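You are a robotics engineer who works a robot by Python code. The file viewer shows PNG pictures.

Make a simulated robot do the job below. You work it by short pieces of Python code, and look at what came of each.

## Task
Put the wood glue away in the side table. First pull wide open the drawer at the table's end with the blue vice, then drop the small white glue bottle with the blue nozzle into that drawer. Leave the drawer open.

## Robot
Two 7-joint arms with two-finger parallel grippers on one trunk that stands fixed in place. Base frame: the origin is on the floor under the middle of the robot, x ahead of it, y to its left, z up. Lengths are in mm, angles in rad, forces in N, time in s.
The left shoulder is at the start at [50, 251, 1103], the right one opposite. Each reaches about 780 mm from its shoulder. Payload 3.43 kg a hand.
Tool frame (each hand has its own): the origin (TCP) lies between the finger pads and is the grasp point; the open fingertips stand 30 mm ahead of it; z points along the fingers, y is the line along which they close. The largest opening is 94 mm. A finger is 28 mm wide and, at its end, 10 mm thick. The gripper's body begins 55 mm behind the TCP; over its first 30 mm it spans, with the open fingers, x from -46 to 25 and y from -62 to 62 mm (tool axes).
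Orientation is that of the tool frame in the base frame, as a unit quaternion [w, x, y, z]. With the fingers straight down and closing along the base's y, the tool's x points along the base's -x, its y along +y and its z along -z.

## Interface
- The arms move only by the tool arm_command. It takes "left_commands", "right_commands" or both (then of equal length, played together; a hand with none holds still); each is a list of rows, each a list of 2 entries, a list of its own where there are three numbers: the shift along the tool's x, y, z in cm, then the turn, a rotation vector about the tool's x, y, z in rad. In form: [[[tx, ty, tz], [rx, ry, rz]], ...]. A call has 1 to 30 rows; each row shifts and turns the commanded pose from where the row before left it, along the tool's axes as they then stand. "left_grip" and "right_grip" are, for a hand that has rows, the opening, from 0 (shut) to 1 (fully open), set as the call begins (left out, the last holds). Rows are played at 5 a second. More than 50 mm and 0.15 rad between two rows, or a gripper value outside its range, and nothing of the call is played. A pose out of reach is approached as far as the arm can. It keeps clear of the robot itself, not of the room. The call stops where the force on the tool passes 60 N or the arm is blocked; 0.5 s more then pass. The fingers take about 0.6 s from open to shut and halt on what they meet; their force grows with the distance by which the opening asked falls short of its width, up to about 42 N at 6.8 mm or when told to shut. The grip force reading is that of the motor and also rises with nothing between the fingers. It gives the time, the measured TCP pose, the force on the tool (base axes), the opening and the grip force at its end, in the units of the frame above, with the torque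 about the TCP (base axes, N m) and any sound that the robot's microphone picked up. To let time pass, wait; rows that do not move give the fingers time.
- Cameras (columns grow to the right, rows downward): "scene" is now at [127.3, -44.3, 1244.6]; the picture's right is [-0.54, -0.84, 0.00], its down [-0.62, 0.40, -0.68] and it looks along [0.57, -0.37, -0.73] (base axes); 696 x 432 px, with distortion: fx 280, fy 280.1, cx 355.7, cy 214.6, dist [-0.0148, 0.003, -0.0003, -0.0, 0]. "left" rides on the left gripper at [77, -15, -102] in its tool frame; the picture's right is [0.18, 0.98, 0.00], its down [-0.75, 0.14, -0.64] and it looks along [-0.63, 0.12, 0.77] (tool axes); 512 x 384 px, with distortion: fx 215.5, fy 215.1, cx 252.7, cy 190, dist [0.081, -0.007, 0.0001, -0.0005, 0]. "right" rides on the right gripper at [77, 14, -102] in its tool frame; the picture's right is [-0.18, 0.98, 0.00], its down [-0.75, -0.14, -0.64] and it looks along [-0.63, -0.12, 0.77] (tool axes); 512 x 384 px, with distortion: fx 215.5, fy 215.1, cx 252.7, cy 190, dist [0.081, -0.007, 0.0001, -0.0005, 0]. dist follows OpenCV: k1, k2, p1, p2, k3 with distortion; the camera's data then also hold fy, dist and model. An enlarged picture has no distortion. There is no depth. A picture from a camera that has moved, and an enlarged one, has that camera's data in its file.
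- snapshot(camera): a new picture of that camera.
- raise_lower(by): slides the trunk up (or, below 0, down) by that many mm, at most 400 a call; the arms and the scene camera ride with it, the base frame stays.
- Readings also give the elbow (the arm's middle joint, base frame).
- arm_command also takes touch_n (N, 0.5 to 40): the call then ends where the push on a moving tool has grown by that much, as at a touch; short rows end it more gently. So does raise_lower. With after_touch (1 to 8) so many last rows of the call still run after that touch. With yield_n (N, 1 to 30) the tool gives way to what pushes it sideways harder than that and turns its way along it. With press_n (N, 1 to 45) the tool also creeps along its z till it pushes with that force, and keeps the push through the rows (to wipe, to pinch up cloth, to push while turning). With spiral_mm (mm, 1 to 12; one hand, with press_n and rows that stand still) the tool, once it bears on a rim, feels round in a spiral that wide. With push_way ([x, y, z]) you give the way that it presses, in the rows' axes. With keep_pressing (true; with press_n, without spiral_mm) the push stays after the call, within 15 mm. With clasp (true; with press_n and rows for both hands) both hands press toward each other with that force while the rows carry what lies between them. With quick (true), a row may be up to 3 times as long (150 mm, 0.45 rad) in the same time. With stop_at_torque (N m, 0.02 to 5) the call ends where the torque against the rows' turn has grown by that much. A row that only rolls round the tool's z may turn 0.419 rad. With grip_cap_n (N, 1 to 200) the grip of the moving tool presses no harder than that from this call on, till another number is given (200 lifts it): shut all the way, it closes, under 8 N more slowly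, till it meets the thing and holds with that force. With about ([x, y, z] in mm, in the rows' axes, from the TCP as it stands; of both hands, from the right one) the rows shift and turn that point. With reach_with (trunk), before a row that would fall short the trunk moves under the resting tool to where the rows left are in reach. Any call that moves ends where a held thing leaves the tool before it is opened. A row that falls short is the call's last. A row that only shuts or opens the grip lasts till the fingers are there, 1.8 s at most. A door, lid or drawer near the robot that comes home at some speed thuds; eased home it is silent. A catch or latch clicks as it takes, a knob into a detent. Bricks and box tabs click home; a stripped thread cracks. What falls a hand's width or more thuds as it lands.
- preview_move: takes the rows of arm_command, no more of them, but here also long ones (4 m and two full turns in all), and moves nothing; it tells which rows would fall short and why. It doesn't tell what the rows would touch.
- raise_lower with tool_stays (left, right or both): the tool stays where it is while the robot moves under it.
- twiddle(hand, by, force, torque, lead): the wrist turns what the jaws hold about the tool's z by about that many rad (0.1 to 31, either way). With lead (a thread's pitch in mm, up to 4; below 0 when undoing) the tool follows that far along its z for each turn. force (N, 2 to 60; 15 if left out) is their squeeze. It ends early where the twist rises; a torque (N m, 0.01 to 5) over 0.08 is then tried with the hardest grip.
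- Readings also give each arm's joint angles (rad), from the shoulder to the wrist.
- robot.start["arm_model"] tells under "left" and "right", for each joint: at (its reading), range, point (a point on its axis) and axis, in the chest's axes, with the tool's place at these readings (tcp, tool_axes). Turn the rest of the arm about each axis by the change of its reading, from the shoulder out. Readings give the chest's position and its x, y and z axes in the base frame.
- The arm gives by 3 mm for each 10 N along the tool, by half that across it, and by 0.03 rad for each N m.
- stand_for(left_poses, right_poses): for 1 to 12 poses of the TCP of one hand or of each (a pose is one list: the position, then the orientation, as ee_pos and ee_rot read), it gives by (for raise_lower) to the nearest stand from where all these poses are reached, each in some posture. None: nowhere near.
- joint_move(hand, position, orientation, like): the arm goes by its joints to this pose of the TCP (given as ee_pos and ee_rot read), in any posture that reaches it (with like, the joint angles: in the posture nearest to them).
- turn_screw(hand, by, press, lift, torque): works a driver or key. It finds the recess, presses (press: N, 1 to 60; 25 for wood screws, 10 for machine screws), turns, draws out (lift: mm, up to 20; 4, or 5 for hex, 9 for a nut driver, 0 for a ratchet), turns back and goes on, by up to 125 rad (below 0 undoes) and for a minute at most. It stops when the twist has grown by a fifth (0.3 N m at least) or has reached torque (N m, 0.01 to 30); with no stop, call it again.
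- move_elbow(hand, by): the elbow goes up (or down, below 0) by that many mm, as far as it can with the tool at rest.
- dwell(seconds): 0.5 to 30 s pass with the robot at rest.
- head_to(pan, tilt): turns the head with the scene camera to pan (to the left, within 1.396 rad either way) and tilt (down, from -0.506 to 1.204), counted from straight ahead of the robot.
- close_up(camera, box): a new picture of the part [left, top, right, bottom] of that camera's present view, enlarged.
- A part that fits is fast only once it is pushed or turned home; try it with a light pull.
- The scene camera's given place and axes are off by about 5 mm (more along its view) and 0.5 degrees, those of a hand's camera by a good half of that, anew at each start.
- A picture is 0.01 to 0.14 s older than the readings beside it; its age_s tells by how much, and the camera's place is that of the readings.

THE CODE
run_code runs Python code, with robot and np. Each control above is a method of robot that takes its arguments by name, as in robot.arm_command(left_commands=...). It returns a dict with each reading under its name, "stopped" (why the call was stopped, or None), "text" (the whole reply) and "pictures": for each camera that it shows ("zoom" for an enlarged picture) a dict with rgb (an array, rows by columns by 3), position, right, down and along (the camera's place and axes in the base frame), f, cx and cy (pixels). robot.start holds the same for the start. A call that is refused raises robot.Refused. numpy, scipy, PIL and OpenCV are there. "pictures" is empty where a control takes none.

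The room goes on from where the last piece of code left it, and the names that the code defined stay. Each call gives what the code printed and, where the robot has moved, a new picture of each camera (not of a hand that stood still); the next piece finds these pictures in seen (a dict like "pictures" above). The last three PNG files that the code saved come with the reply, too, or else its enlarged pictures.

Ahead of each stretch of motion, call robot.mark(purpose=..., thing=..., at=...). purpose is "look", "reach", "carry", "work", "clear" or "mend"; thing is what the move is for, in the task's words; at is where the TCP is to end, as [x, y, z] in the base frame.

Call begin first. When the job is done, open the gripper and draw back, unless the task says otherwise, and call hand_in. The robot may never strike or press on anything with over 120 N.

Request:
begin()

```text
The code runs in /workdir/runs/start0.
time_s: 0.0
left_ee_pos: [340.4, -11.0, 1210.3]
left_ee_rot: [0.0, -0.001, 1.0, -0.001]
left_ft_force: [-0.5, 0.2, -1.0]
left_moment: [-0.03, -0.01, 0.04]
left_width: 94.1
left_finger_force: 0.1
left_joint angles: [2.138, 0.035, -1.243, 1.292, -1.066, 2.011, -1.672]
left_elbow: [296.9, 243.7, 1270.6]
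right_ee_pos: [333.9, -426.4, 1181.7]
right_ee_rot: [-0.001, 0.001, 1.0, 0.001]
right_ft_force: [0.3, 1.0, 0.6]
right_moment: [0.0, 0.01, 0.0]
right_width: 94.0
right_finger_force: 0.0
right_joint angles: [-0.066, 2.107, 0.531, 1.642, -0.965, 1.916, -2.796]
right_elbow: [74.8, -504.0, 1260.7]
trunk travel left (down, up): [-319.0, 113.0]
chest position: [-0.1, 0.3, 1103.2]
chest axes: [[1.0, 0.0, 0.0], [0.0, 1.0, 0.0], [0.0, 0.0, 1.0]]
head pan, tilt: [-0.571, 0.824]
at 0 s; pictures: scene, right, left
```

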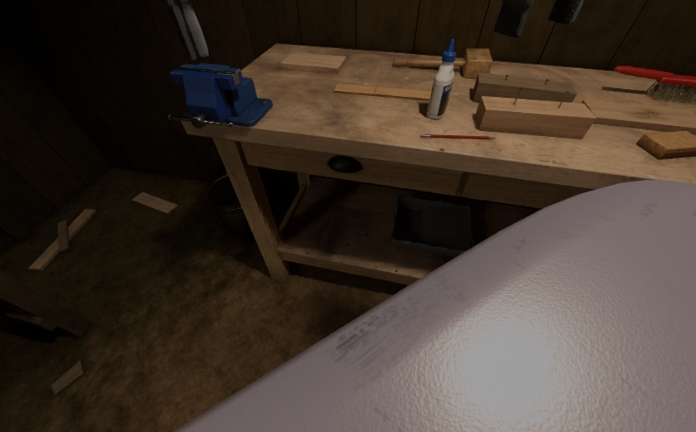

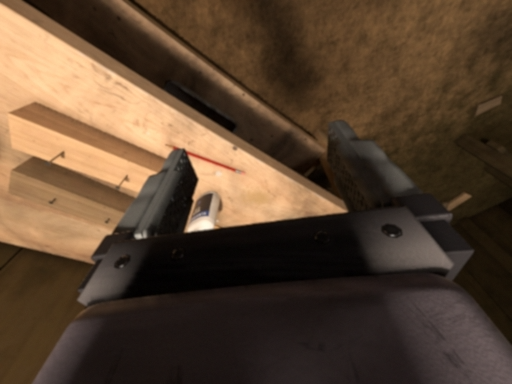

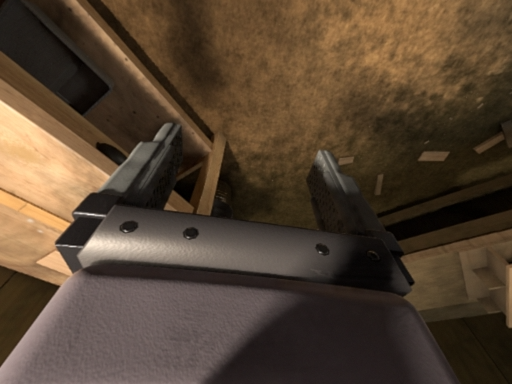

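```python
import numpy as np, cv2
from PIL import Image
s=robot.start
print(s.keys())
for k,v in s.items():
    if k not in('pictures','text'): print(k,v)
for k,p in s['pictures'].items():
    print(k,{a:b for a,b in p.items() if a!='rgb'})
a=robot.close_up(camera='scene',box=[260,100,440,220]); 
z=a['pictures']['zoom']; print({a:b for a,b in z.items() if a!='rgb'}, z['rgb'].shape)
def gam(rgb,g=0.55): return (255*(np.array(rgb)/255.)**g).astype(np.uint8)
Image.fromarray(gam(z['rgb'])).save('a.png')
Z1=z
b=robot.close_up(camera='scene',box=[370,25,520,150]); Z2=b['pictures']['zoom']
Image.fromarray(gam(Z2['rgb'],.8)).save('b.png')
c=robot.close_up(camera='scene',box=[150,0,696,300]); Z3=c['pictures']['zoom']
Image.fromarray(gam(Z3['rgb'],.6)).save('c.png')
```

```text
dict_keys(['stopped', 'text', 'time_s', 'left_ee_pos', 'left_ee_rot', 'left_ft_force', 'left_moment', 'left_width', 'left_finger_force', 'left_joint angles', 'left_elbow', 'right_ee_pos', 'right_ee_rot', 'right_ft_force', 'right_moment', 'right_width', 'right_finger_force', 'right_joint angles', 'right_elbow', 'trunk travel left (down, up)', 'chest position', 'chest axes', 'head pan, tilt', 'pictures', 'arm_model'])
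stopped None
time_s 0.0
left_ee_pos [340.4, -11.0, 1210.3]
left_ee_rot [0.0, -0.001, 1.0, -0.001]
left_ft_force [-0.5, 0.2, -1.0]
left_moment [-0.03, -0.01, 0.04]
left_width 94.1
left_finger_force 0.1
left_joint angles [2.138, 0.035, -1.243, 1.292, -1.066, 2.011, -1.672]
left_elbow [296.9, 243.7, 1270.6]
right_ee_pos [333.9, -426.4, 1181.7]
right_ee_rot [-0.001, 0.001, 1.0, 0.001]
right_ft_force [0.3, 1.0, 0.6]
right_moment [0.0, 0.01, 0.0]
right_width 94.0
right_finger_force 0.0
right_joint angles [-0.066, 2.107, 0.531, 1.642, -0.965, 1.916, -2.796]
right_elbow [74.8, -504.0, 1260.7]
trunk travel left (down, up) [-319.0, 113.0]
chest position [-0.1, 0.3, 1103.2]
chest axes [[1.0, 0.0, 0.0], [0.0, 1.0, 0.0], [0.0, 0.0, 1.0]]
head pan, tilt [-0.571, 0.824]
arm_model {'left': {'at': [2.13855, 0.03491, -1.24267, 1.29102, -1.06709, 2.00992, -1.6715], 'range': [[-1.15192, 2.96706], [-0.40143, 2.56563], [-2.56563, 2.56563], [0.03491, 2.51327], [-2.86234, 2.86234], [-2.00713, 2.00713], [-3.00197, 3.00197]], 'point': [[50.0, 186.7, 0.0], [50.0, 251.1, 0.0], [125.2, 254.3, 48.0], [297.9, 242.6, 165.7], [323.4, 165.6, 213.7], [341.6, -10.6, 297.3], [341.6, -10.7, 242.3]], 'axis': [[0.0, -1.0, 0.0], [-0.5377, 0.0, 0.8431], [-0.8426, -0.0349, -0.5374], [0.5185, -0.322, -0.7921], [-0.0929, 0.8997, -0.4266], [0.9947, 0.1027, 0.0], [-0.0001, 0.0015, 1.0]], 'slides': [False, False, False, False, False, False, False], 'tcp': [341.6, -10.9, 107.3], 'tool_axes': [[-1.0, -0.0021, -0.0001], [-0.0021, 1.0, -0.0015], [0.0001, -0.0015, -1.0]]}, 'right': {'at': [-0.06615, 2.10661, 0.53041, 1.64253, -0.96464, 1.91707, -2.79549], 'range': [[-1.15192, 2.96706], [-0.40143, 2.56563], [-2.56563, 2.56563], [0.03491, 2.51327], [-2.86234, 2.86234], [-2.00713, 2.00713], [-3.00197, 3.00197]], 'point': [[50.0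, -186.7, 0.0], [50.0, -251.1, 0.0], [53.0, -327.9, 45.5], [77.8, -501.9, 159.1], [161.3, -489.2, 201.1], [334.6, -426.7, 267.6], [334.6, -426.7, 212.6]], 'axis': [[0.0, -1.0, 0.0], [-0.9978, 0.0, 0.0662], [0.0338, -0.8599, 0.5094], [-0.4558, 0.4404, 0.7735], [0.8848, 0.3193, 0.3395], [-0.3397, 0.9405, 0.0009], [-0.0001, 0.0009, -1.0]], 'slides': [False, False, False, False, False, False, False], 'tcp': [334.6, -426.5, 77.6], 'tool_axes': [[-1.0, -0.0006, 0.0001], [-0.0006, 1.0, 0.0009], [-0.0001, 0.0009, -1.0]]}}
scene {'position': array([ 127.3,  -44.3, 1244.6]), 'right': array([-0.5406, -0.8413,  0.    ]), 'down': array([-0.6174,  0.3968, -0.6792]), 'along': array([ 0.5714, -0.3672, -0.7339]), 'f': 280.0, 'cx': 355.7, 'cy': 214.6, 'fy': 280.1, 'dist': array([-0.0148,  0.003 , -0.0003, -0.    ,  0.    ]), 'model': 'radial', 'age_s': 0.052}
right {'position': array([ 257.2, -413.1, 1282. ]), 'right': array([1.831e-01, 9.831e-01, 5.000e-04]), 'down': array([ 0.7532, -0.1407,  0.6426]), 'along': array([ 0.6318, -0.1172, -0.7662]), 'f': 215.5, 'cx': 252.7, 'cy': 190.0, 'fy': 215.1, 'dist': array([ 0.081 , -0.007 ,  0.0001, -0.0005,  0.    ]), 'model': 'radial', 'age_s': 0.05}
left {'position': array([ 264.3,  -25. , 1311.7]), 'right': array([-0.1861,  0.9825, -0.0021]), 'down': array([0.7528, 0.144 , 0.6424]), 'along': array([ 0.6314,  0.1179, -0.7664]), 'f': 215.5, 'cx': 252.7, 'cy': 190.0, 'fy': 215.1, 'dist': array([ 0.081 , -0.007 ,  0.0001, -0.0005,  0.    ]), 'model': 'radial', 'age_s': 0.049}
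{'position': array([ 127.3,  -44.3, 1244.6]), 'right': array([-0.5406, -0.8413,  0.    ]), 'down': array([-0.6174,  0.3968, -0.6792]), 'along': array([ 0.5714, -0.3672, -0.7339]), 'f': 1010.1, 'cx': 368.6, 'cy': 414.6, 'age_s': 0.052} (434, 696, 3)
at 0 s; pictures: a.png, b.png, c.png
```

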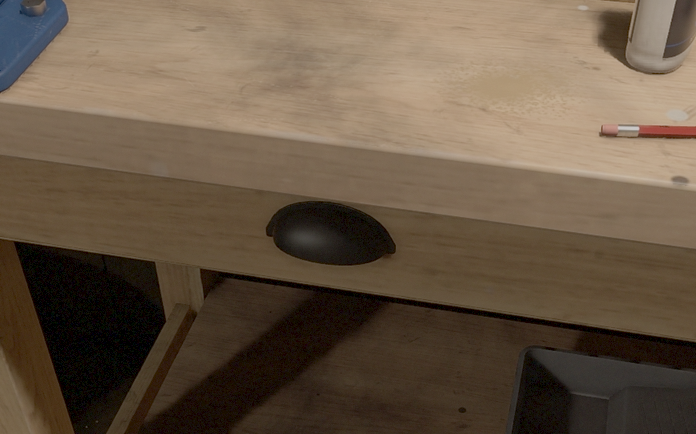

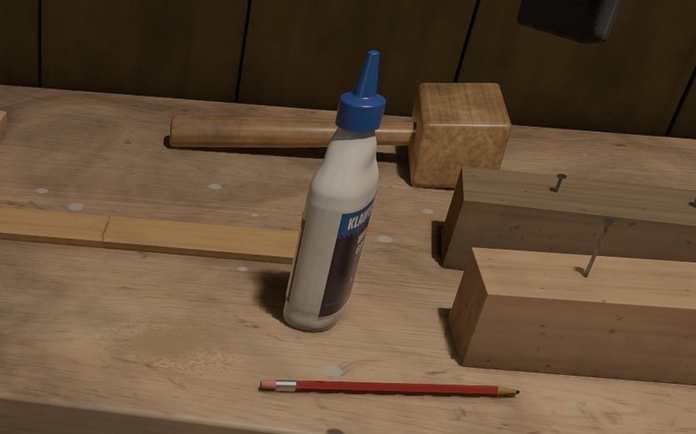

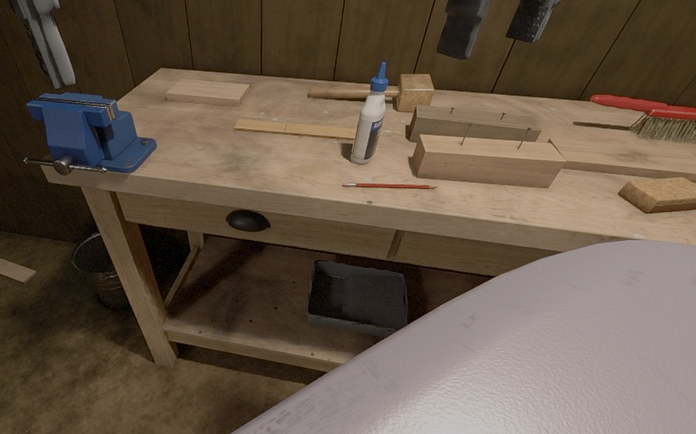

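```python
def ray(p,u,v):
    f=p['f']; fy=p.get('fy',f)
    if 'dist' in p and p.get('dist') is not None:
        K=np.array([[f,0,p['cx']],[0,fy,p['cy']],[0,0,1.]])
        x,y=cv2.undistortPoints(np.array([[[u,v]]],float),K,np.array(p['dist'],float))[0,0]
    else: x,y=(u-p['cx'])/f,(v-p['cy'])/fy
    d=x*np.array(p['right'])+y*np.array(p['down'])+np.array(p['along'])
    return np.array(p['position'],float),d/np.linalg.norm(d)
def onplane(p,u,v,n,c):
    o,d=ray(p,u,v); n=np.array(n,float); return o+d*(c-n@o)/(n@d)
def onz(p,u,v,z): return onplane(p,u,v,[0,0,1],z)
def tri(*rs):
    A=np.zeros((3,3));b=np.zeros(3)
    for o,d in rs:
        M=np.eye(3)-np.outer(d,d);A+=M;b+=M@o
    x=np.linalg.solve(A,b)
    return x,[round(float(np.linalg.norm(np.cross(x-o,d))),1) for o,d in rs]
def proj(p,X):
    X=np.atleast_2d(X)-np.array(p['position']); x=X@p['right']/(X@p['along']); y=X@p['down']/(X@p['along'])
    if p.get('dist') is not None:
        k1,k2,p1,p2,k3=p['dist']; r2=x*x+y*y; s=1+k1*r2+k2*r2**2+k3*r2**3
        x,y=x*s+2*p1*x*y+p2*(r2+2*x*x),y*s+p1*(r2+2*y*y)+2*p2*x*y
    return np.c_[p['f']*x+p['cx'],p.get('fy',p['f'])*y+p['cy']]
def zoom(cam,box,name=None,g=.65):
    z=robot.close_up(camera=cam,box=box)['pictures']['zoom']
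    if name: Image.fromarray(gam(z['rgb'],g)).save(name)
    return z
np.set_printoptions(precision=3,suppress=True)
R1=zoom('right',[130,60,290,180],'a.png',.8)
R2=zoom('right',[0,80,200,230],'b.png',1)
L1=zoom('left',[20,90,180,210],'c.png',.7)
```

```text
at 0 s; pictures: a.png, b.png, c.png
```

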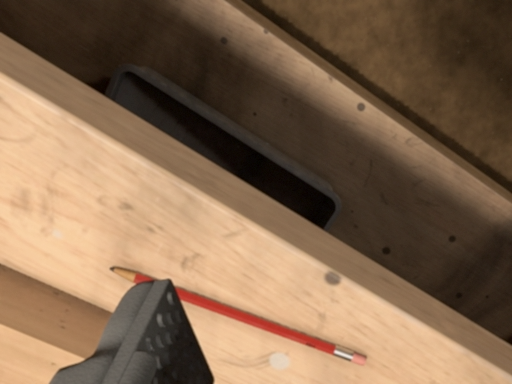

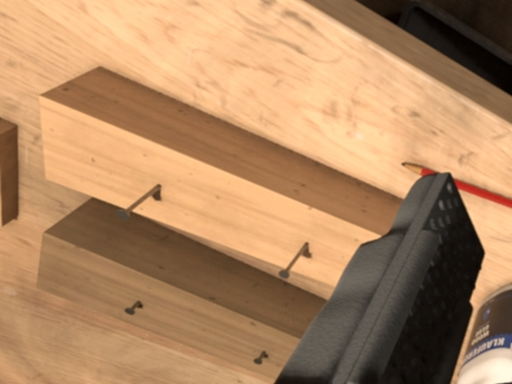

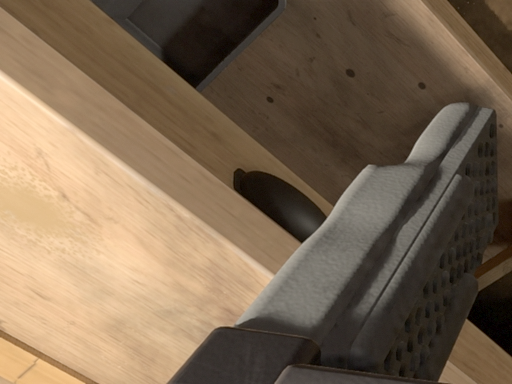

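```python
print('tip',tri(ray(Z2,519,392),ray(R1,111,268)))
print('eraser',tri(ray(Z2,260,385),ray(R1,366,360)))
print('knot',tri(ray(Z1,680,180),ray(R1,332,278)))
print('spot',tri(ray(Z2,333,371),ray(R1,279,360)))
print('ear',tri(ray(Z1,395,252),ray(L1,238,170)))
print('shelf spot',tri(ray(Z1,462,410),ray(L1,350,72)))
print('shelf spot',tri(ray(Z1,462,410),ray(L1,269,99)))
Z4=zoom('scene',[310,140,380,184],'a.png',.45)
Z5=zoom('scene',[160,50,330,190],'b.png',.55)
Z6=zoom('scene',[400,130,540,220],'c.png',.5)
```

```text
tip (array([ 430.112, -619.783,  893.411]), [0.7, 0.7])
eraser (array([ 528.425, -479.825,  893.234]), [0.9, 0.9])
knot (array([ 465.722, -488.827,  888.191]), [0.5, 0.5])
spot (array([ 519.331, -539.008,  889.741]), [0.4, 0.4])
ear (array([ 626.965, -385.867,  768.306]), [3.3, 3.3])
shelf spot (array([ 535.773, -342.701,  697.492]), [38.7, 38.7])
shelf spot (array([ 808.5  , -621.823,  294.186]), [3.1, 3.1])
at 0 s; pictures: a.png, b.png, c.png
```

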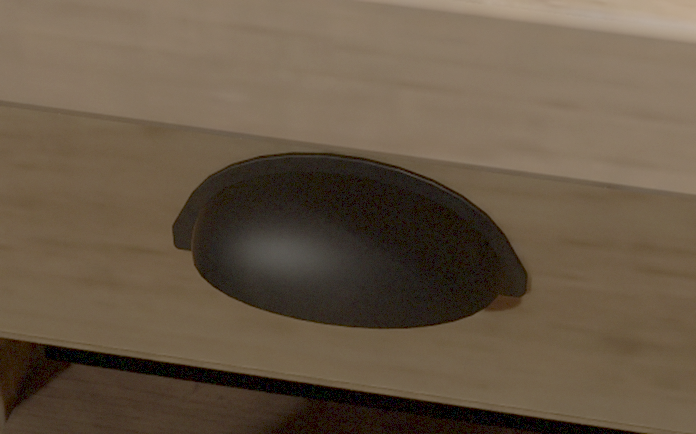

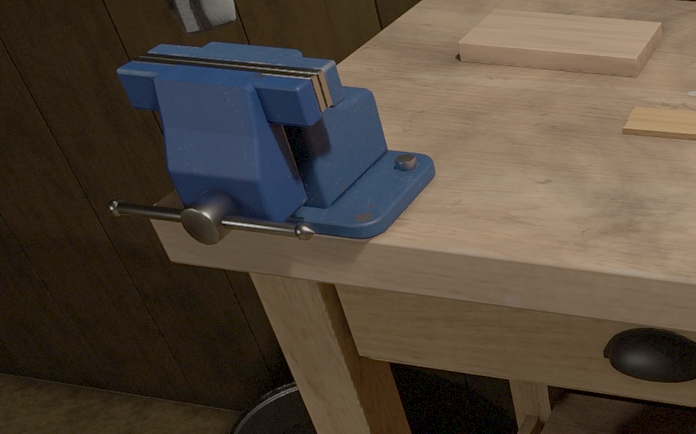

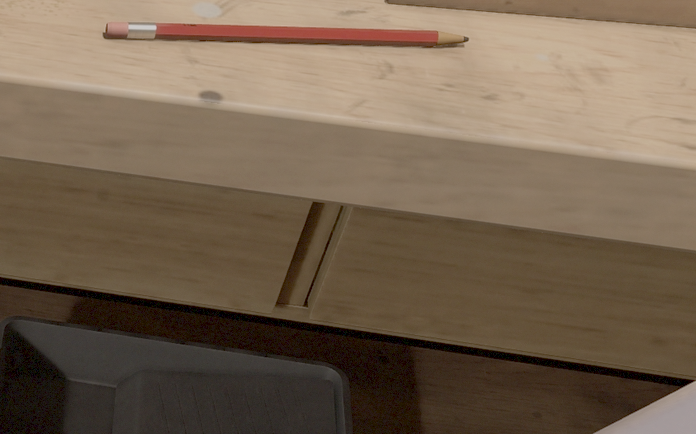

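```python
H=889.5
E=[onz(Z1,0,105,H),onz(Z1,348,144,H),onz(Z1,696,187,H),onz(Z6,0,80,H),onz(Z6,696,165,H),onz(Z5,420,249,H)]
for e in E: print(e)
E2=[onz(R1,0,73,H),onz(R1,512,378,H),onz(R1,250,221,H)]
print(E2)
E3=[onz(L1,0,72,H),onz(L1,270,275,H)]
print(E3)
for EE in (E,E2,E3,E+E2+E3):
    P=np.array(EE)[:,:2]; u,s_,vt=np.linalg.svd(P-P.mean(0)); print(vt[0],np.degrees(np.arctan2(vt[0][1],vt[0][0])))
P=np.array(E+E2+E3)[:,:2]; u,s_,vt=np.linalg.svd(P-P.mean(0)); t=np.r_[vt[0]*np.sign(vt[0][0]),0]; n=np.array([t[1],-t[0],0]) # n into the table
print(t,n,[round(e@n,1) for e in E+E2+E3])
def T(X): return np.array([X@t,X@n,X[2]])
def B(a,b,c): return a*t+b*n+np.array([0,0,c])
edge=np.mean([e@n for e in E+E2+E3])
print('top lower edge',T(onplane(Z1,348,202,n,edge)),T(onplane(L1,100,105,n,edge)),T(onplane(R1,0,33,n,edge)))
for off in (20,30,40,50,60):
    c=edge+off
    print(off,'drawer bottom edge',T(onplane(Z1,348,291,n,c)),T(onplane(L1,200,93,n,c)),'ear',T(onplane(Z4,523,295,n,c)),T(onplane(L1,240,169,n,c)),T(onplane(Z4,177,248,n,c)))
print(T(Z1['position']),T(L1['position']),T(R1['position']))
```

```text
[ 774.321 -167.11   889.5  ]
[ 608.419 -337.893  889.5  ]
[ 454.543 -490.144  889.5  ]
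[ 527.623 -414.081  889.5  ]
[ 313.789 -626.995  889.5  ]
[ 752.342 -194.017  889.5  ]
[array([ 317.112, -629.495,  889.5  ]), array([ 563.73 , -383.709,  889.5  ]), array([ 418.731, -527.483,  889.5  ])]
[array([ 502.57 , -427.849,  889.5  ]), array([ 633.616, -300.7  ,  889.5  ])]
[-0.709 -0.705] -135.15105009237476
[0.708 0.706] 44.8933909194551
[0.718 0.696] 44.13528940853156
[-0.706 -0.708] -134.917870535168
[0.706 0.708 0.   ] [ 0.708 -0.706  0.   ] [np.float64(666.3), np.float64(669.4), np.float64(668.0), np.float64(666.0), np.float64(664.9), np.float64(669.7), np.float64(669.0), np.float64(670.1), np.float64(669.0), np.float64(658.0), np.float64(661.0)]
top lower edge [190.308 666.495 847.219] [ 90.275 666.495 852.569] [-237.735  666.495  852.694]
20 drawer bottom edge [196.376 686.495 752.55 ] [114.468 686.495 755.175] ear [162.038 686.495 793.753] [172.068 686.495 794.665] [255.95  686.495 793.889]
30 drawer bottom edge [198.816 696.495 743.843] [113.338 696.495 743.621] ear [163.87  696.495 785.774] [172.133 696.495 783.931] [259.443 696.495 785.913]
40 drawer bottom edge [201.255 706.495 735.135] [112.207 706.495 732.067] ear [165.702 706.495 777.796] [172.199 706.495 773.197] [262.937 706.495 777.937]
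50 drawer bottom edge [203.695 716.495 726.427] [111.077 716.495 720.514] ear [167.534 716.495 769.817] [172.264 716.495 762.464] [266.431 716.495 769.961]
60 drawer bottom edge [206.135 726.495 717.719] [109.947 726.495 708.96 ] ear [169.366 726.495 761.839] [172.33  726.495 751.73 ] [269.925 726.495 761.985]
[  58.516  121.424 1244.6  ] [ 168.917  204.808 1311.7  ] [-110.917  473.815 1282.   ]
at 0 s; pictures: none, as the robot has not moved
```

```python
t=np.array([1,1,0])/2**.5; n=np.array([1,-1,0])/2**.5; up=np.array([0,0,1.])
S0=robot.start['pictures']['scene']
print('edge',[round(e@n,1) for e in E+E2+E3])
print('back corner',T(onz(Z3,161,68,H)),'front corner',T(onz(Z5,148,215,H)))
print('bottle base front',T(onz(Z2,312,332,H)),T(onz(Z2,284,316,H+5)),T(onz(Z2,340,318,H+5)))
print('block corner',T(onz(Z2,461,365,H)),T(onz(Z2,449,322,H)),T(onz(Z2,441,266,H)))
print('drawer ends',T(onplane(Z5,360,356,n,705)),T(onplane(Z6,272,312,n,705)))
print('vice bar', T(onplane(Z5,305,232,n,630)),T(onplane(Z5,200,225,n,625)))
R3=zoom('right',[160,170,250,240],'a.png',.8)
Z7=zoom('scene',[480,0,600,60],'b.png',.5)
Z8=zoom('scene',[150,0,240,70],'c.png',.6)
```

```text
edge [np.float64(665.7), np.float64(669.1), np.float64(668.0), np.float64(665.9), np.float64(665.2), np.float64(669.2), np.float64(669.4), np.float64(669.9), np.float64(669.1), np.float64(657.9), np.float64(660.7)]
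back corner [ 640.553 1290.921  889.5  ] front corner [636.486 670.972 889.5  ]
bottle base front [  1.861 800.775 889.5  ] [ 23.446 810.661 894.5  ] [-17.019 816.409 894.5  ]
block corner [-101.232  776.347  889.5  ] [-97.306 837.423 889.5  ] [-97.433 930.439 889.5  ]
drawer ends [509.412 705.    741.272] [-81.991 705.    738.312]
vice bar [461.443 630.    917.557] [545.724 625.    915.982]
at 0 s; pictures: a.png, b.png, c.png
```

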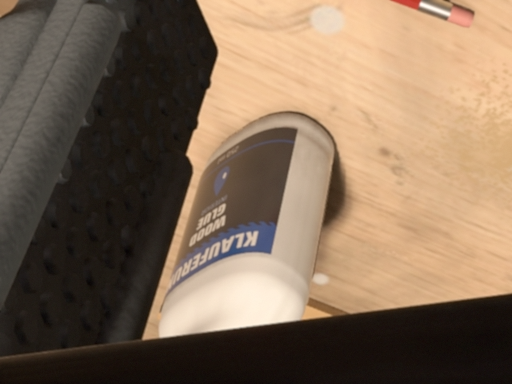

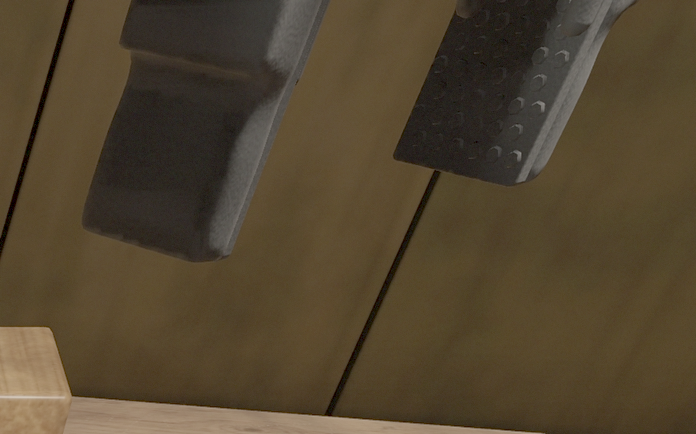

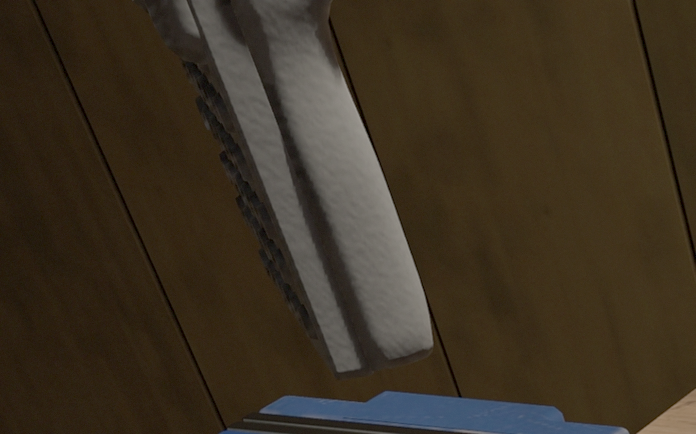

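```python
from scipy.spatial.transform import Rotation as Rot, Slerp
from scipy.optimize import least_squares
AM=robot.start['arm_model']
def fk(q,hand='right',cz=1103.2):
    m=AM[hand]; R=np.eye(3); p=np.zeros(3); pts=[]
    for i in range(7):
        a=np.array(m['axis'][i]); a/=np.linalg.norm(a); c=np.array(m['point'][i])
        pts.append(R@c+p)
        Ri=Rot.from_rotvec(a*(q[i]-m['at'][i])).as_matrix()
        p=p+R@(c-Ri@c); R=R@Ri
    o=np.array([0,0,cz])
    return R@np.array(m['tcp'])+p+o, R@np.array(m['tool_axes']).T, np.array(pts)+o
def q2R(q): return Rot.from_quat([q[1],q[2],q[3],q[0]]).as_matrix()
def R2q(R): x=Rot.from_matrix(R).as_quat(); return [float(x[3]),float(x[0]),float(x[1]),float(x[2])]
def rows_between(poses):
    rows=[]
    for (p0,R0),(p1,R1_) in zip(poses[:-1],poses[1:]):
        rows.append([(R0.T@(p1-p0)/10).tolist(),Rot.from_matrix(R0.T@R1_).as_rotvec().tolist()])
    return rows
def Rpull(yaw,tilt,sgn):
    yaw,tilt=np.radians([yaw,tilt]); h=n*np.cos(yaw)+t*np.sin(yaw)
    z=h; y=sgn*up; x=np.cross(y,z); R=np.c_[x,y,z]
    ax=np.cross(n,up)   # tilt up about the edge direction
    return Rot.from_rotvec(ax*tilt).as_matrix()@R
cur=(np.array(s['right_ee_pos']),q2R(s['right_ee_rot']))
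print(fk(s['right_joint angles'])[0],Rpull(0,20,1))
for yaw,tilt,sgn in [(0,0,1),(0,0,-1),(30,15,1),(30,15,-1)]:
    R=Rpull(yaw,tilt,sgn)
    poses=[cur,(B(180,540,800),R),(B(215,675,785),R)]+[(B(215,675-d,785),R) for d in (200,300,350,400,450)]
    r=robot.preview_move(right_commands=rows_between(poses))
    print(yaw,tilt,sgn,r['text'])
print(r.keys())
```

```text
[ 334.869 -426.455 1181.13 ] [[ 0.707 -0.242  0.664]
 [ 0.707  0.242 -0.664]
 [ 0.     0.94   0.342]]
0 0 1 right hand would fall short: row 1, 2, 3, 4, 5, 6, 7 (row 1: joint 1, 5 at its end (1 is at the shoulder); short by 186.0 mm and 1.065 rad; no clear posture reaches the last pose from here; with reach_with the robot looks for a place from which the rows are in reach)
0 0 -1 right hand would fall short: row 1, 2, 3, 4, 5, 6, 7 (row 1: joint 1, 2 at its end (1 is at the shoulder); short by 154.0 mm and 0.576 rad; no clear posture reaches the last pose from here; with reach_with the robot looks for a place from which the rows are in reach)
30 15 1 right hand would fall short: row 1, 2, 3, 6, 7 (row 1: the arm would meet the robot's body; short by 66.0 mm and 0.332 rad; no clear posture reaches the last pose from here; with reach_with the robot looks for a place from which the rows are in reach)
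30 15 -1 right hand would fall short: row 1, 2, 3, 4, 5, 6, 7 (row 1: joint 1, 2 at its end (1 is at the shoulder); short by 145.0 mm and 0.681 rad; no clear posture reaches the last pose from here; it does with the tool turned by [0.14, 0.506, -0.07] rad about the base axes; with reach_with the robot looks for a place from which the rows are in reach)
dict_keys(['stopped', 'text', 'right hand would fall short', 'pictures'])
at 0 s; pictures: scene
```

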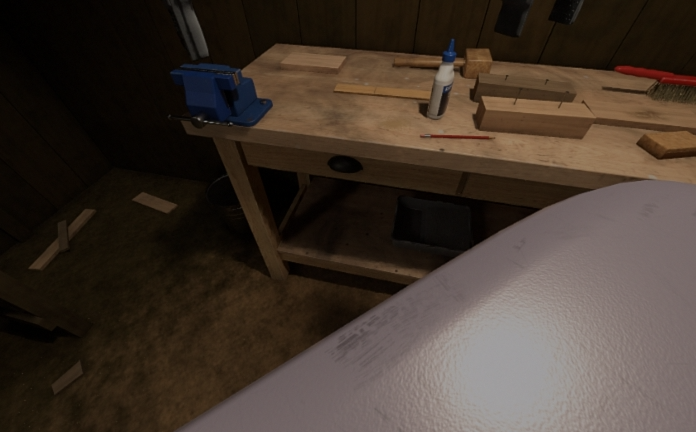

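```python
def axes0(hand):
    m=AM[hand]; R=np.eye(3); out=[]
    for i in range(7):
        a=np.array(m['axis'][i]); a/=np.linalg.norm(a); out.append(R@a)
        R=R@Rot.from_rotvec(a*(0-m['at'][i])).as_matrix()
    return np.array(out)
for h in('right','left'):
    print(axes0(h)); print(fk(np.zeros(7),h,0))
```

```text
[[ 0. -1.  0.]
 [-1.  0.  0.]
 [-0.  0. -1.]
 [-0. -1.  0.]
 [-0.  0. -1.]
 [-0. -1. -0.]
 [-0.  0. -1.]]
(array([  49.905, -250.884, -775.692]), array([[-1.,  0., -0.],
       [ 0.,  1.,  0.],
       [ 0.,  0., -1.]]), array([[  50.   , -186.7  ,    0.   ],
       [  50.   , -251.1  ,    0.   ],
       [  49.972, -251.099,  -89.317],
       [  69.895, -251.047, -297.641],
       [  49.932, -251.069, -389.831],
       [  49.912, -251.027, -585.692],
       [  49.915, -250.974, -640.692]]))
[[ 0. -1.  0.]
 [ 1.  0. -0.]
 [ 0.  0.  1.]
 [-0. -1.  0.]
 [-0. -0.  1.]
 [-0. -1. -0.]
 [-0. -0.  1.]]
(array([  50.06 ,  251.119, -775.626]), array([[-1.,  0.,  0.],
       [ 0.,  1.,  0.],
       [-0.,  0., -1.]]), array([[  50.   ,  186.7  ,    0.   ],
       [  50.   ,  251.1  ,    0.   ],
       [  50.031,  251.184,  -89.271],
       [  70.052,  251.095, -297.633],
       [  50.12 ,  251.099, -389.752],
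       [  50.073,  251.095, -585.626],
       [  50.061,  251.106, -640.626]]))
at 0 s; pictures: none, as the robot has not moved
```

```python
import warnings; warnings.filterwarnings('ignore')
RNG=np.array(AM['right']['range']); R00=np.diag([-1.,1,-1])
def Ry(a): c,s_=np.cos(a),np.sin(a); return np.array([[c,0,s_],[0,1,0],[-s_,0,c]])
eu=np.array([20,0,-297.6]); ef=np.array([-20,0,-288.05])
q4s=np.linspace(0.137,2.6,600); ds=np.array([np.linalg.norm(eu+Ry(-a)@ef) for a in q4s])
def ik_all(p,R,cz,N=72):
    S=np.array([50,-251.1,cz]); W=p-190*R[:,2]; d=np.linalg.norm(W-S)
    if d>ds[0] or d<ds[-1]: return []
    q4=np.interp(-d,-ds,q4s); w0=(eu+Ry(-q4)@ef)/d; w=(W-S)/d
    ax=np.cross(w0,w); Ra=Rot.from_rotvec(ax/np.linalg.norm(ax)*np.arccos(np.clip(w0@w,-1,1)))
    psi=np.linspace(-np.pi,np.pi,N,endpoint=False)
    Rs=Rot.from_rotvec(psi[:,None]*w)*Ra
    A=-Rs.as_euler('YXZ'); Rw=(Rs*Rot.from_matrix(Ry(-q4))).inv()*Rot.from_matrix(R@R00); Bq=-Rw.as_euler('ZYZ')
    El=S+Rs.apply(eu); out=[]
    wr=lambda a:(a+np.pi)%(2*np.pi)-np.pi
    for A_ in (A,wr(np.c_[A[:,0]+np.pi,np.pi-A[:,1],A[:,2]+np.pi])):
        for B_ in (Bq,wr(np.c_[Bq[:,0]+np.pi,-Bq[:,1],Bq[:,2]+np.pi])):
            Q=np.c_[A_,np.full(N,q4),B_]; mg=np.minimum(Q-RNG[:,0],RNG[:,1]-Q).min(1)
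            for i in np.where(mg>0)[0]: out.append((Q[i],El[i],W,mg[i]))
    return out
def trunk_clear(E_,W):
    P=E_[None]+np.linspace(0,1,8)[:,None]*(W-E_)[None]; return np.linalg.norm(P[:,:2],axis=1).min()
for cz in (1103,1000,900,800):
  for tilt in (0,15,30,60,80):
    line=[]
    for yaw in (0,20,35,50):
        if tilt>45 and yaw>20: continue
        res=[]
        for sgn in (1,-1):
            R=Rpull(yaw,tilt,sgn); ok=[]
            for d in range(0,501,25):
                tip=B(215,700-d,790)
                sol=[x for x in ik_all(tip-30*R[:,2],R,cz) if trunk_clear(x[1],x[2])>190 and (x[1]@n<700-d-60 or x[1][2]>920 or x[1][2]<670 or x[1]@t<-150)]
                ok.append('#' if sol else '.')
            res.append(''.join(ok))
        line.append(f'y{yaw} '+res[0])
    print(cz,tilt,' | '.join(line))
```

```text
1103 0 y0 ###############...... | y20 ###############...... | y35 ###############...... | y50 ###############......
1103 15 y0 ###############...... | y20 ###############...... | y35 ###############...... | y50 ################.....
1103 30 y0 .....##########...... | y20 .###############..... | y35 ################..... | y50 ################.....
1103 60 y0 ..................... | y20 ..........########...
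1103 80 y0 ..................... | y20 .....................
1000 0 y0 ###############...... | y20 ###############...... | y35 ###############...... | y50 ###############......
1000 15 y0 ################..... | y20 ###############...... | y35 ###############...... | y50 ################.....
1000 30 y0 ################..... | y20 ###############...... | y35 ################..... | y50 ################.....
1000 60 y0 ......############... | y20 ..###############....
1000 80 y0 ..................... | y20 ......#############..
900 0 y0 ################..... | y20 ###############...... | y35 ###############...... | y50 ##############.......
900 15 y0 ################..... | y20 ###############...... | y35 ###############...... | y50 ################.....
900 30 y0 ##################... | y20 ################..... | y35 ################..... | y50 ################.....
900 60 y0 .#################### | y20 ###################..
900 80 y0 .....################ | y20 ..###################
800 0 y0 ###############...... | y20 ###############...... | y35 ###############...... | y50 ##########...........
800 15 y0 ##################... | y20 ###############...... | y35 ###############...... | y50 ##########...........
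800 30 y0 ###################.. | y20 ################..... | y35 ################..... | y50 ############.........
800 60 y0 ##################### | y20 ###################..
800 80 y0 ..################### | y20 #####################
at 0 s; pictures: none, as the robot has not moved
```

```python
import time
def pose7(p,R): return [float(x) for x in p]+R2q(R)
t0=time.time()
for yaw,tilt,sgn in [(0,15,1),(0,30,1),(0,45,1),(0,60,1),(25,15,1),(25,30,1),(0,30,-1)]:
    R=Rpull(yaw,tilt,sgn); out=[]
    for D in (300,350,400,450):
        ps=[pose7(B(215,700-d,790)-30*R[:,2],R) for d in (0,D/2,D)]
        r=robot.stand_for(right_poses=ps); out.append((D,r['text'][:90]))
    print(yaw,tilt,sgn,out,round(time.time()-t0))
    if time.time()-t0>100: break
```

```text
0 15 1 [(300, 'by: None'), (350, 'by: None'), (400, 'by: None'), (450, 'by: None')] 0
0 30 1 [(300, 'by: None'), (350, 'by: None'), (400, 'by: None'), (450, 'by: None')] 1
0 45 1 [(300, 'by: -200.0'), (350, 'by: None'), (400, 'by: None'), (450, 'by: None')] 1
0 60 1 [(300, 'by: None'), (350, 'by: None'), (400, 'by: None'), (450, 'by: None')] 2
25 15 1 [(300, 'by: None'), (350, 'by: None'), (400, 'by: None'), (450, 'by: None')] 2
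25 30 1 [(300, 'by: -200.0'), (350, 'by: -100.0'), (400, 'by: None'), (450, 'by: None')] 3
0 30 -1 [(300, 'by: -300.0'), (350, 'by: -300.0'), (400, 'by: -300.0'), (450, 'by: None')] 3
at 0 s; pictures: scene
```

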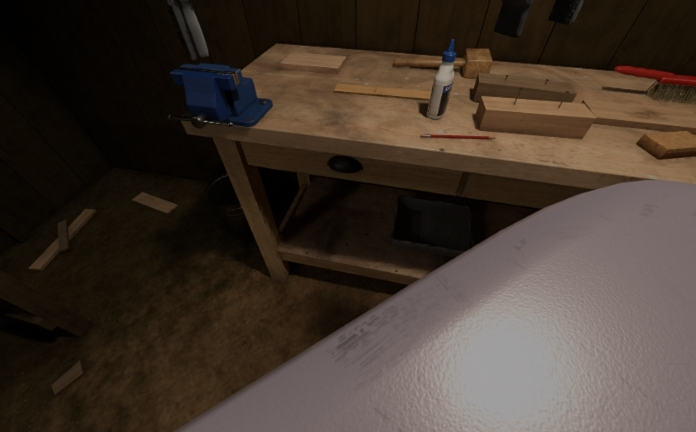

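```python
t0=time.time()
for sgn in (1,-1):
  for yaw in (0,15,30,45):
    for tilt in (0,15,30,45,60):
        R=Rpull(yaw,tilt,sgn); out=[]
        for D in (200,250,300,350,400,450):
            ps=[pose7(B(215,700-d,790)-30*R[:,2],R) for d in (0,D/2,D)]
            r=robot.stand_for(right_poses=ps); out.append(r['by'])
        print(sgn,yaw,tilt,out)
print(time.time()-t0)
for yaw,tilt,sgn,cz in [(0,30,-1,803),(25,30,1,1003),(25,30,1,903)]:
    R=Rpull(yaw,tilt,sgn); print(yaw,tilt,sgn,cz)
    for d in (0,100,200,300,350,400):
        sol=ik_all(B(215,700-d,790)-30*R[:,2],R,cz)
        if sol:
            b=max(sol,key=lambda x:x[3]); print(d,b[0],'elb',T(b[1]).round(),b[1].round(),'wr',b[2].round(),round(b[3],2))
```

```text
1 0 0 [-200.0, -300.0, -300.0, None, None, None]
1 0 15 [-100.0, None, None, None, None, None]
1 0 30 [-200.0, None, None, None, None, None]
1 0 45 [-200.0, -200.0, -200.0, None, None, None]
1 0 60 [None, None, None, None, None, None]
1 15 0 [-200.0, -300.0, -300.0, -300.0, None, None]
1 15 15 [-100.0, 0.0, 0.0, None, None, None]
1 15 30 [None, -200.0, -100.0, None, None, None]
1 15 45 [-200.0, -200.0, None, None, None, None]
1 15 60 [-300.0, None, -300.0, None, None, None]
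1 30 0 [-200.0, -300.0, -300.0, None, None, None]
1 30 15 [-200.0, None, None, None, None, None]
1 30 30 [-100.0, -100.0, -200.0, None, None, None]
1 30 45 [-200.0, -200.0, -100.0, -100.0, None, -200.0]
1 30 60 [-300.0, -200.0, -200.0, -200.0, None, None]
1 45 0 [-100.0, -200.0, None, None, None, None]
1 45 15 [-200.0, -100.0, 0.0, None, None, None]
1 45 30 [-300.0, -300.0, -100.0, None, None, None]
1 45 45 [-200.0, -200.0, -200.0, None, None, None]
1 45 60 [-300.0, -300.0, -200.0, -200.0, None, None]
-1 0 0 [-200.0, -200.0, -200.0, None, None, None]
-1 0 15 [-300.0, -300.0, -300.0, -300.0, None, None]
-1 0 30 [-300.0, -300.0, -300.0, -300.0, -300.0, None]
-1 0 45 [-300.0, -300.0, -300.0, -300.0, -200.0, None]
-1 0 60 [None, None, None, None, None, None]
-1 15 0 [-100.0, -100.0, -100.0, -100.0, 0.0, None]
-1 15 15 [-200.0, -200.0, -200.0, -200.0, -100.0, None]
-1 15 30 [-300.0, -300.0, -300.0, -300.0, -300.0, None]
-1 15 45 [-300.0, -300.0, -300.0, -300.0, -300.0, -200.0]
-1 15 60 [-300.0, -300.0, -300.0, -300.0, -300.0, -300.0]
-1 30 0 [-100.0, -100.0, -100.0, -100.0, 0.0, None]
-1 30 15 [-100.0, -100.0, -100.0, -100.0, -100.0, None]
-1 30 30 [-200.0, -200.0, -200.0, -200.0, -100.0, None]
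-1 30 45 [-300.0, -300.0, -300.0, -300.0, -300.0, -200.0]
-1 30 60 [-300.0, -300.0, -300.0, -300.0, -300.0, -300.0]
-1 45 0 [-100.0, -100.0, -100.0, -100.0, None, None]
-1 45 15 [-100.0, -100.0, -100.0, -100.0, -100.0, None]
-1 45 30 [-200.0, -200.0, -200.0, -200.0, -100.0, None]
-1 45 45 [-300.0, -300.0, -300.0, -300.0, -200.0, -100.0]
-1 45 60 [-300.0, -300.0, -300.0, -300.0, -300.0, -200.0]
29.525421380996704
0 30 -1 803
0 [ 0.808  0.361 -0.684  1.362 -1.309 -1.239 -0.122] elb [-56. 431. 619.] [ 265. -344.  619.] wr [ 512. -208.  680.] 0.76
100 [ 0.623  0.233 -0.648  1.655 -1.451 -1.314 -0.354] elb [-53. 383. 575.] [ 234. -308.  575.] wr [ 442. -138.  680.] 0.63
200 [ 0.562  0.15  -0.826  1.825 -1.556 -1.496 -0.525] elb [-44. 354. 559.] [ 219. -281.  559.] wr [371. -67. 680.] 0.51
300 [ 0.466 -0.027 -0.977  1.88  -1.773 -1.582 -0.667] elb [-23. 297. 543.] [ 193. -227.  543.] wr [300.   4. 680.] 0.37
350 [ 0.47  -0.095 -1.104  1.863 -1.845 -1.68  -0.737] elb [-10. 280. 545.] [ 191. -205.  545.] wr [265.  39. 680.] 0.31
400 [ 0.469 -0.182 -1.22   1.817 -1.92  -1.768 -0.801] elb [  6. 258. 548.] [ 187. -179.  548.] wr [229.  75. 680.] 0.22
25 30 1 1003
0 [ 0.613  0.543 -0.964  1.129  1.61   1.072  0.511] elb [-127.  425.  794.] [ 211. -391.  794.] wr [ 459. -287.  690.] 0.93
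100 [ 0.377  0.5   -0.856  1.466  1.554  1.135  0.238] elb [-155.  383.  758.] [ 161. -380.  758.] wr [ 388. -216.  690.] 0.87
200 [ 0.19   0.383 -0.849  1.659  1.424  1.197  0.049] elb [-164.  328.  729.] [ 116. -348.  729.] wr [ 318. -145.  690.] 0.78
300 [ 0.084  0.264 -0.985  1.734  1.296  1.32  -0.094] elb [-161.  282.  713.] [  86. -313.  713.] wr [247. -74. 690.] 0.67
350 [ 0.036  0.19  -1.06   1.727  1.217  1.378 -0.149] elb [-156.  255.  708.] [  70. -290.  708.] wr [212. -39. 690.] 0.59
400 [ 0.045  0.133 -1.199  1.692  1.191  1.496 -0.217] elb [-142.  242.  706.] [  71. -272.  706.] wr [176.  -4. 690.] 0.51
25 30 1 903
0 [ 0.611  0.644 -0.795  1.463  1.805  0.928  0.182] elb [-152.  439.  709.] [ 203. -418.  709.] wr [ 459. -287.  690.] 1.05
100 [ 0.575  0.682 -0.989  1.773  1.902  1.21  -0.035] elb [-166.  436.  706.] [ 191. -426.  706.] wr [ 388. -216.  690.] 0.74
200 [ 0.561  0.605 -1.173  1.967  1.847  1.45  -0.233] elb [-151.  423.  691.] [ 192. -405.  691.] wr [ 318. -145.  690.] 0.55
300 [ 0.415  0.399 -1.233  2.045  1.634  1.524 -0.447] elb [-127.  367.  648.] [ 170. -349.  648.] wr [247. -74. 690.] 0.47
350 [ 0.302  0.27  -1.247  2.038  1.488  1.503 -0.528] elb [-120.  322.  626.] [ 143. -312.  626.] wr [212. -39. 690.] 0.47
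400 [ 0.183  0.139 -1.272  2.002  1.335  1.474 -0.576] elb [-116.  271.  612.] [ 110. -274.  612.] wr [176.  -4. 690.] 0.51
at 0 s; pictures: scene
```

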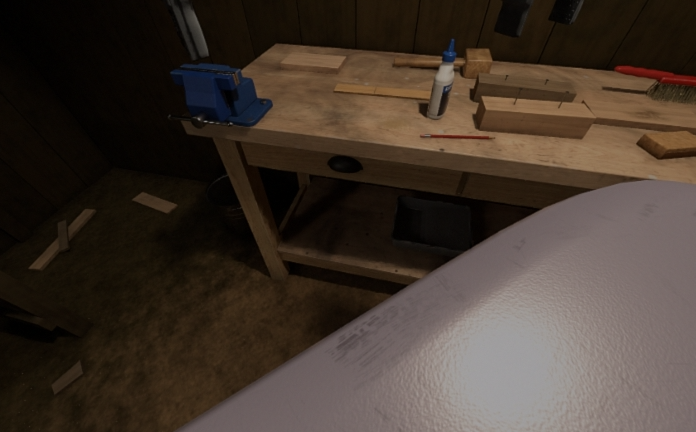

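```python
robot.mark(purpose='reach',thing='drawer at the end with the blue vice',at=[334,-426,1002])
r=robot.raise_lower(by=-180); print(r['text'])
S1=robot.snapshot(camera='scene')['pictures']['scene']
uv=proj(S1,B(215,700,790))[0]; print(uv)
Y4=zoom('scene',[uv[0]-38,uv[1]-24,uv[0]+38,uv[1]+24],'a.png',.45)
uv=proj(S1,B(0,830,985))[0]; print(uv)
Y2=zoom('scene',[uv[0]-80,0,uv[0]+80,100],'b.png',.7)
Y3=zoom('scene',[180,20,520,230],'c.png',.55)
```

```text
time_s: 2.7
left_ee_pos: [340.5, -11.4, 1031.0]
left_ee_rot: [0.0, -0.001, 1.0, -0.001]
left_ft_force: [-0.3, 0.9, -0.2]
left_moment: [0.01, 0.03, 0.01]
left_width: 94.1
left_finger_force: 0.0
left_joint angles: [2.138, 0.035, -1.243, 1.292, -1.068, 2.011, -1.672]
left_elbow: [298.7, 244.6, 1090.5]
right_ee_pos: [334.3, -426.7, 1001.1]
right_ee_rot: [-0.001, 0.001, 1.0, 0.0]
right_ft_force: [-0.5, -0.2, -1.2]
right_moment: [-0.01, 0.02, 0.01]
right_width: 94.0
right_finger_force: 0.0
right_joint angles: [-0.066, 2.108, 0.531, 1.641, -0.965, 1.916, -2.796]
right_elbow: [78.8, -500.7, 1086.0]
trunk travel left (down, up): [-139.0, 293.0]
chest position: [0.4, -0.2, 924.1]
chest axes: [[1.0, 0.0, -0.0001], [0.0, 1.0, 0.0001], [0.0001, -0.0001, 1.0]]
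head pan, tilt: [-0.571, 0.824]
[342.047  98.571]
[466.457 -22.339]
at 3 s; pictures: scene, right, left, a.png, b.png, c.png
```

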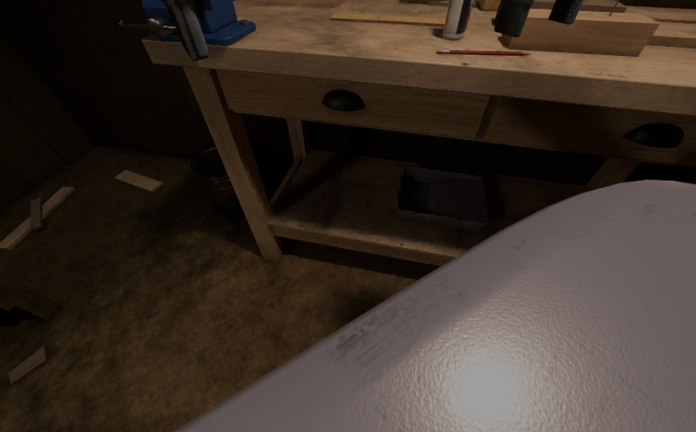

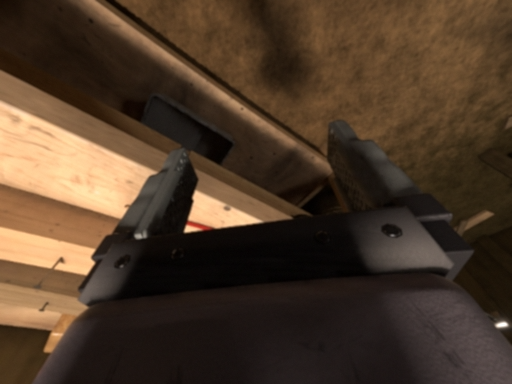

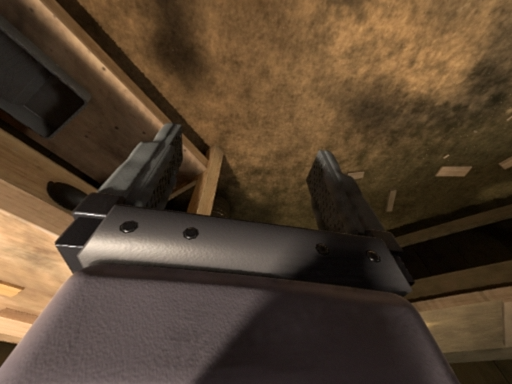

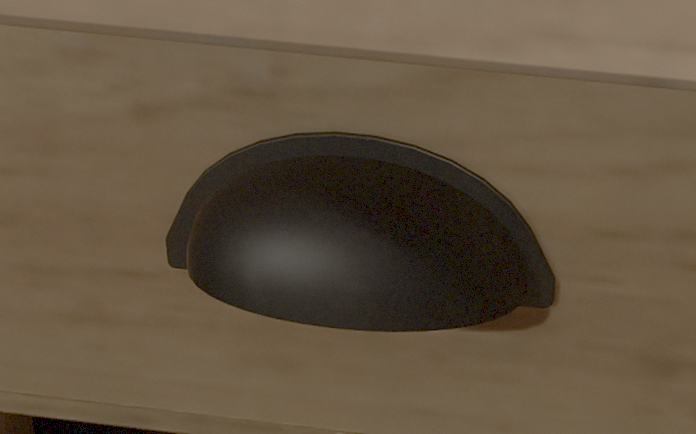

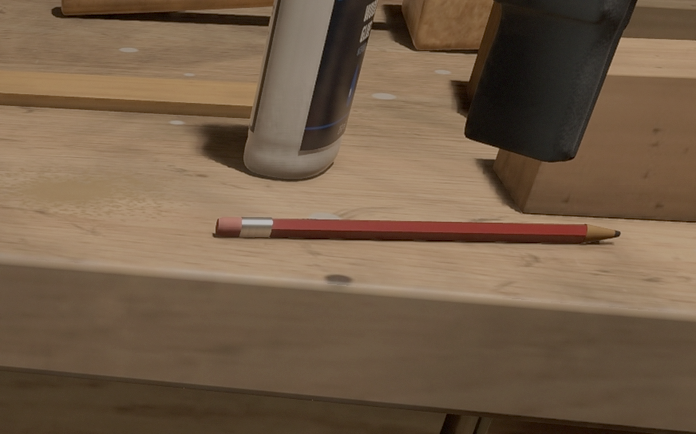

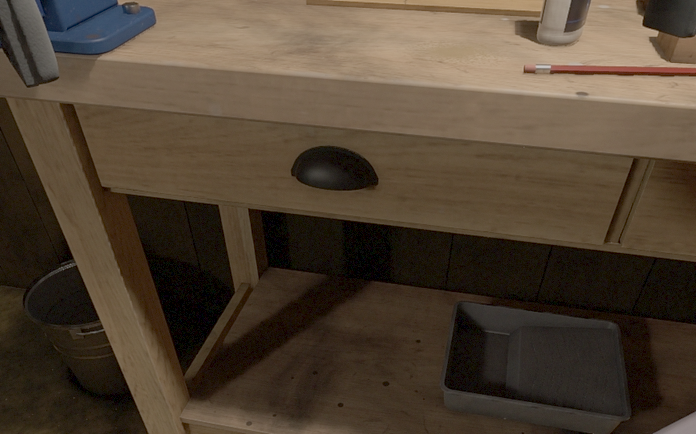

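```python
def tt(*rs): x,e=tri(*rs); return T(x).round(1),e
print('ear R',tt(ray(Z4,521,296),ray(Y4,549,308)))
print('ear L',tt(ray(Z4,176,248),ray(Y4,170,266)))
print('top',tt(ray(Z4,345,155),ray(Y4,350,133)))
print('tip',tt(ray(Z2,519,392),ray(Y2,620,233)),T(np.array([430.1,-619.8,893.4])))
print('eraser',tt(ray(Z2,260,385),ray(Y2,216,226)),T(np.array([528.4,-479.8,893.2])))
print('knot',tt(ray(Z6,210,96),ray(Y2,338,279)),T(np.array([465.7,-488.8,888.2])))
L2=zoom('left',[20,160,110,228],'a.png',.6)
Y5=zoom('scene',[610,110,696,164],'b.png',.4)
R4=zoom('right',[230,170,350,260],'c.png',.6)
```

```text
ear R (array([172.1, 734.7, 754.7]), [0.4, 0.4])
ear L (array([273.6, 733.5, 756.1]), [0.2, 0.2])
top (array([223.1, 734.9, 794.9]), [0.2, 0.2])
tip (array([-138. ,  751. ,  888.1]), [0.4, 0.4]) [-134.138  742.391  893.4  ]
eraser (array([ 34.4, 722.5, 888.2]), [0.3, 0.3]) [ 34.365 712.905 893.2  ]
knot (array([-17.1, 682.9, 883.4]), [0.4, 0.4]) [-16.334 674.933 888.2  ]
at 3 s; pictures: a.png, b.png, c.png
```

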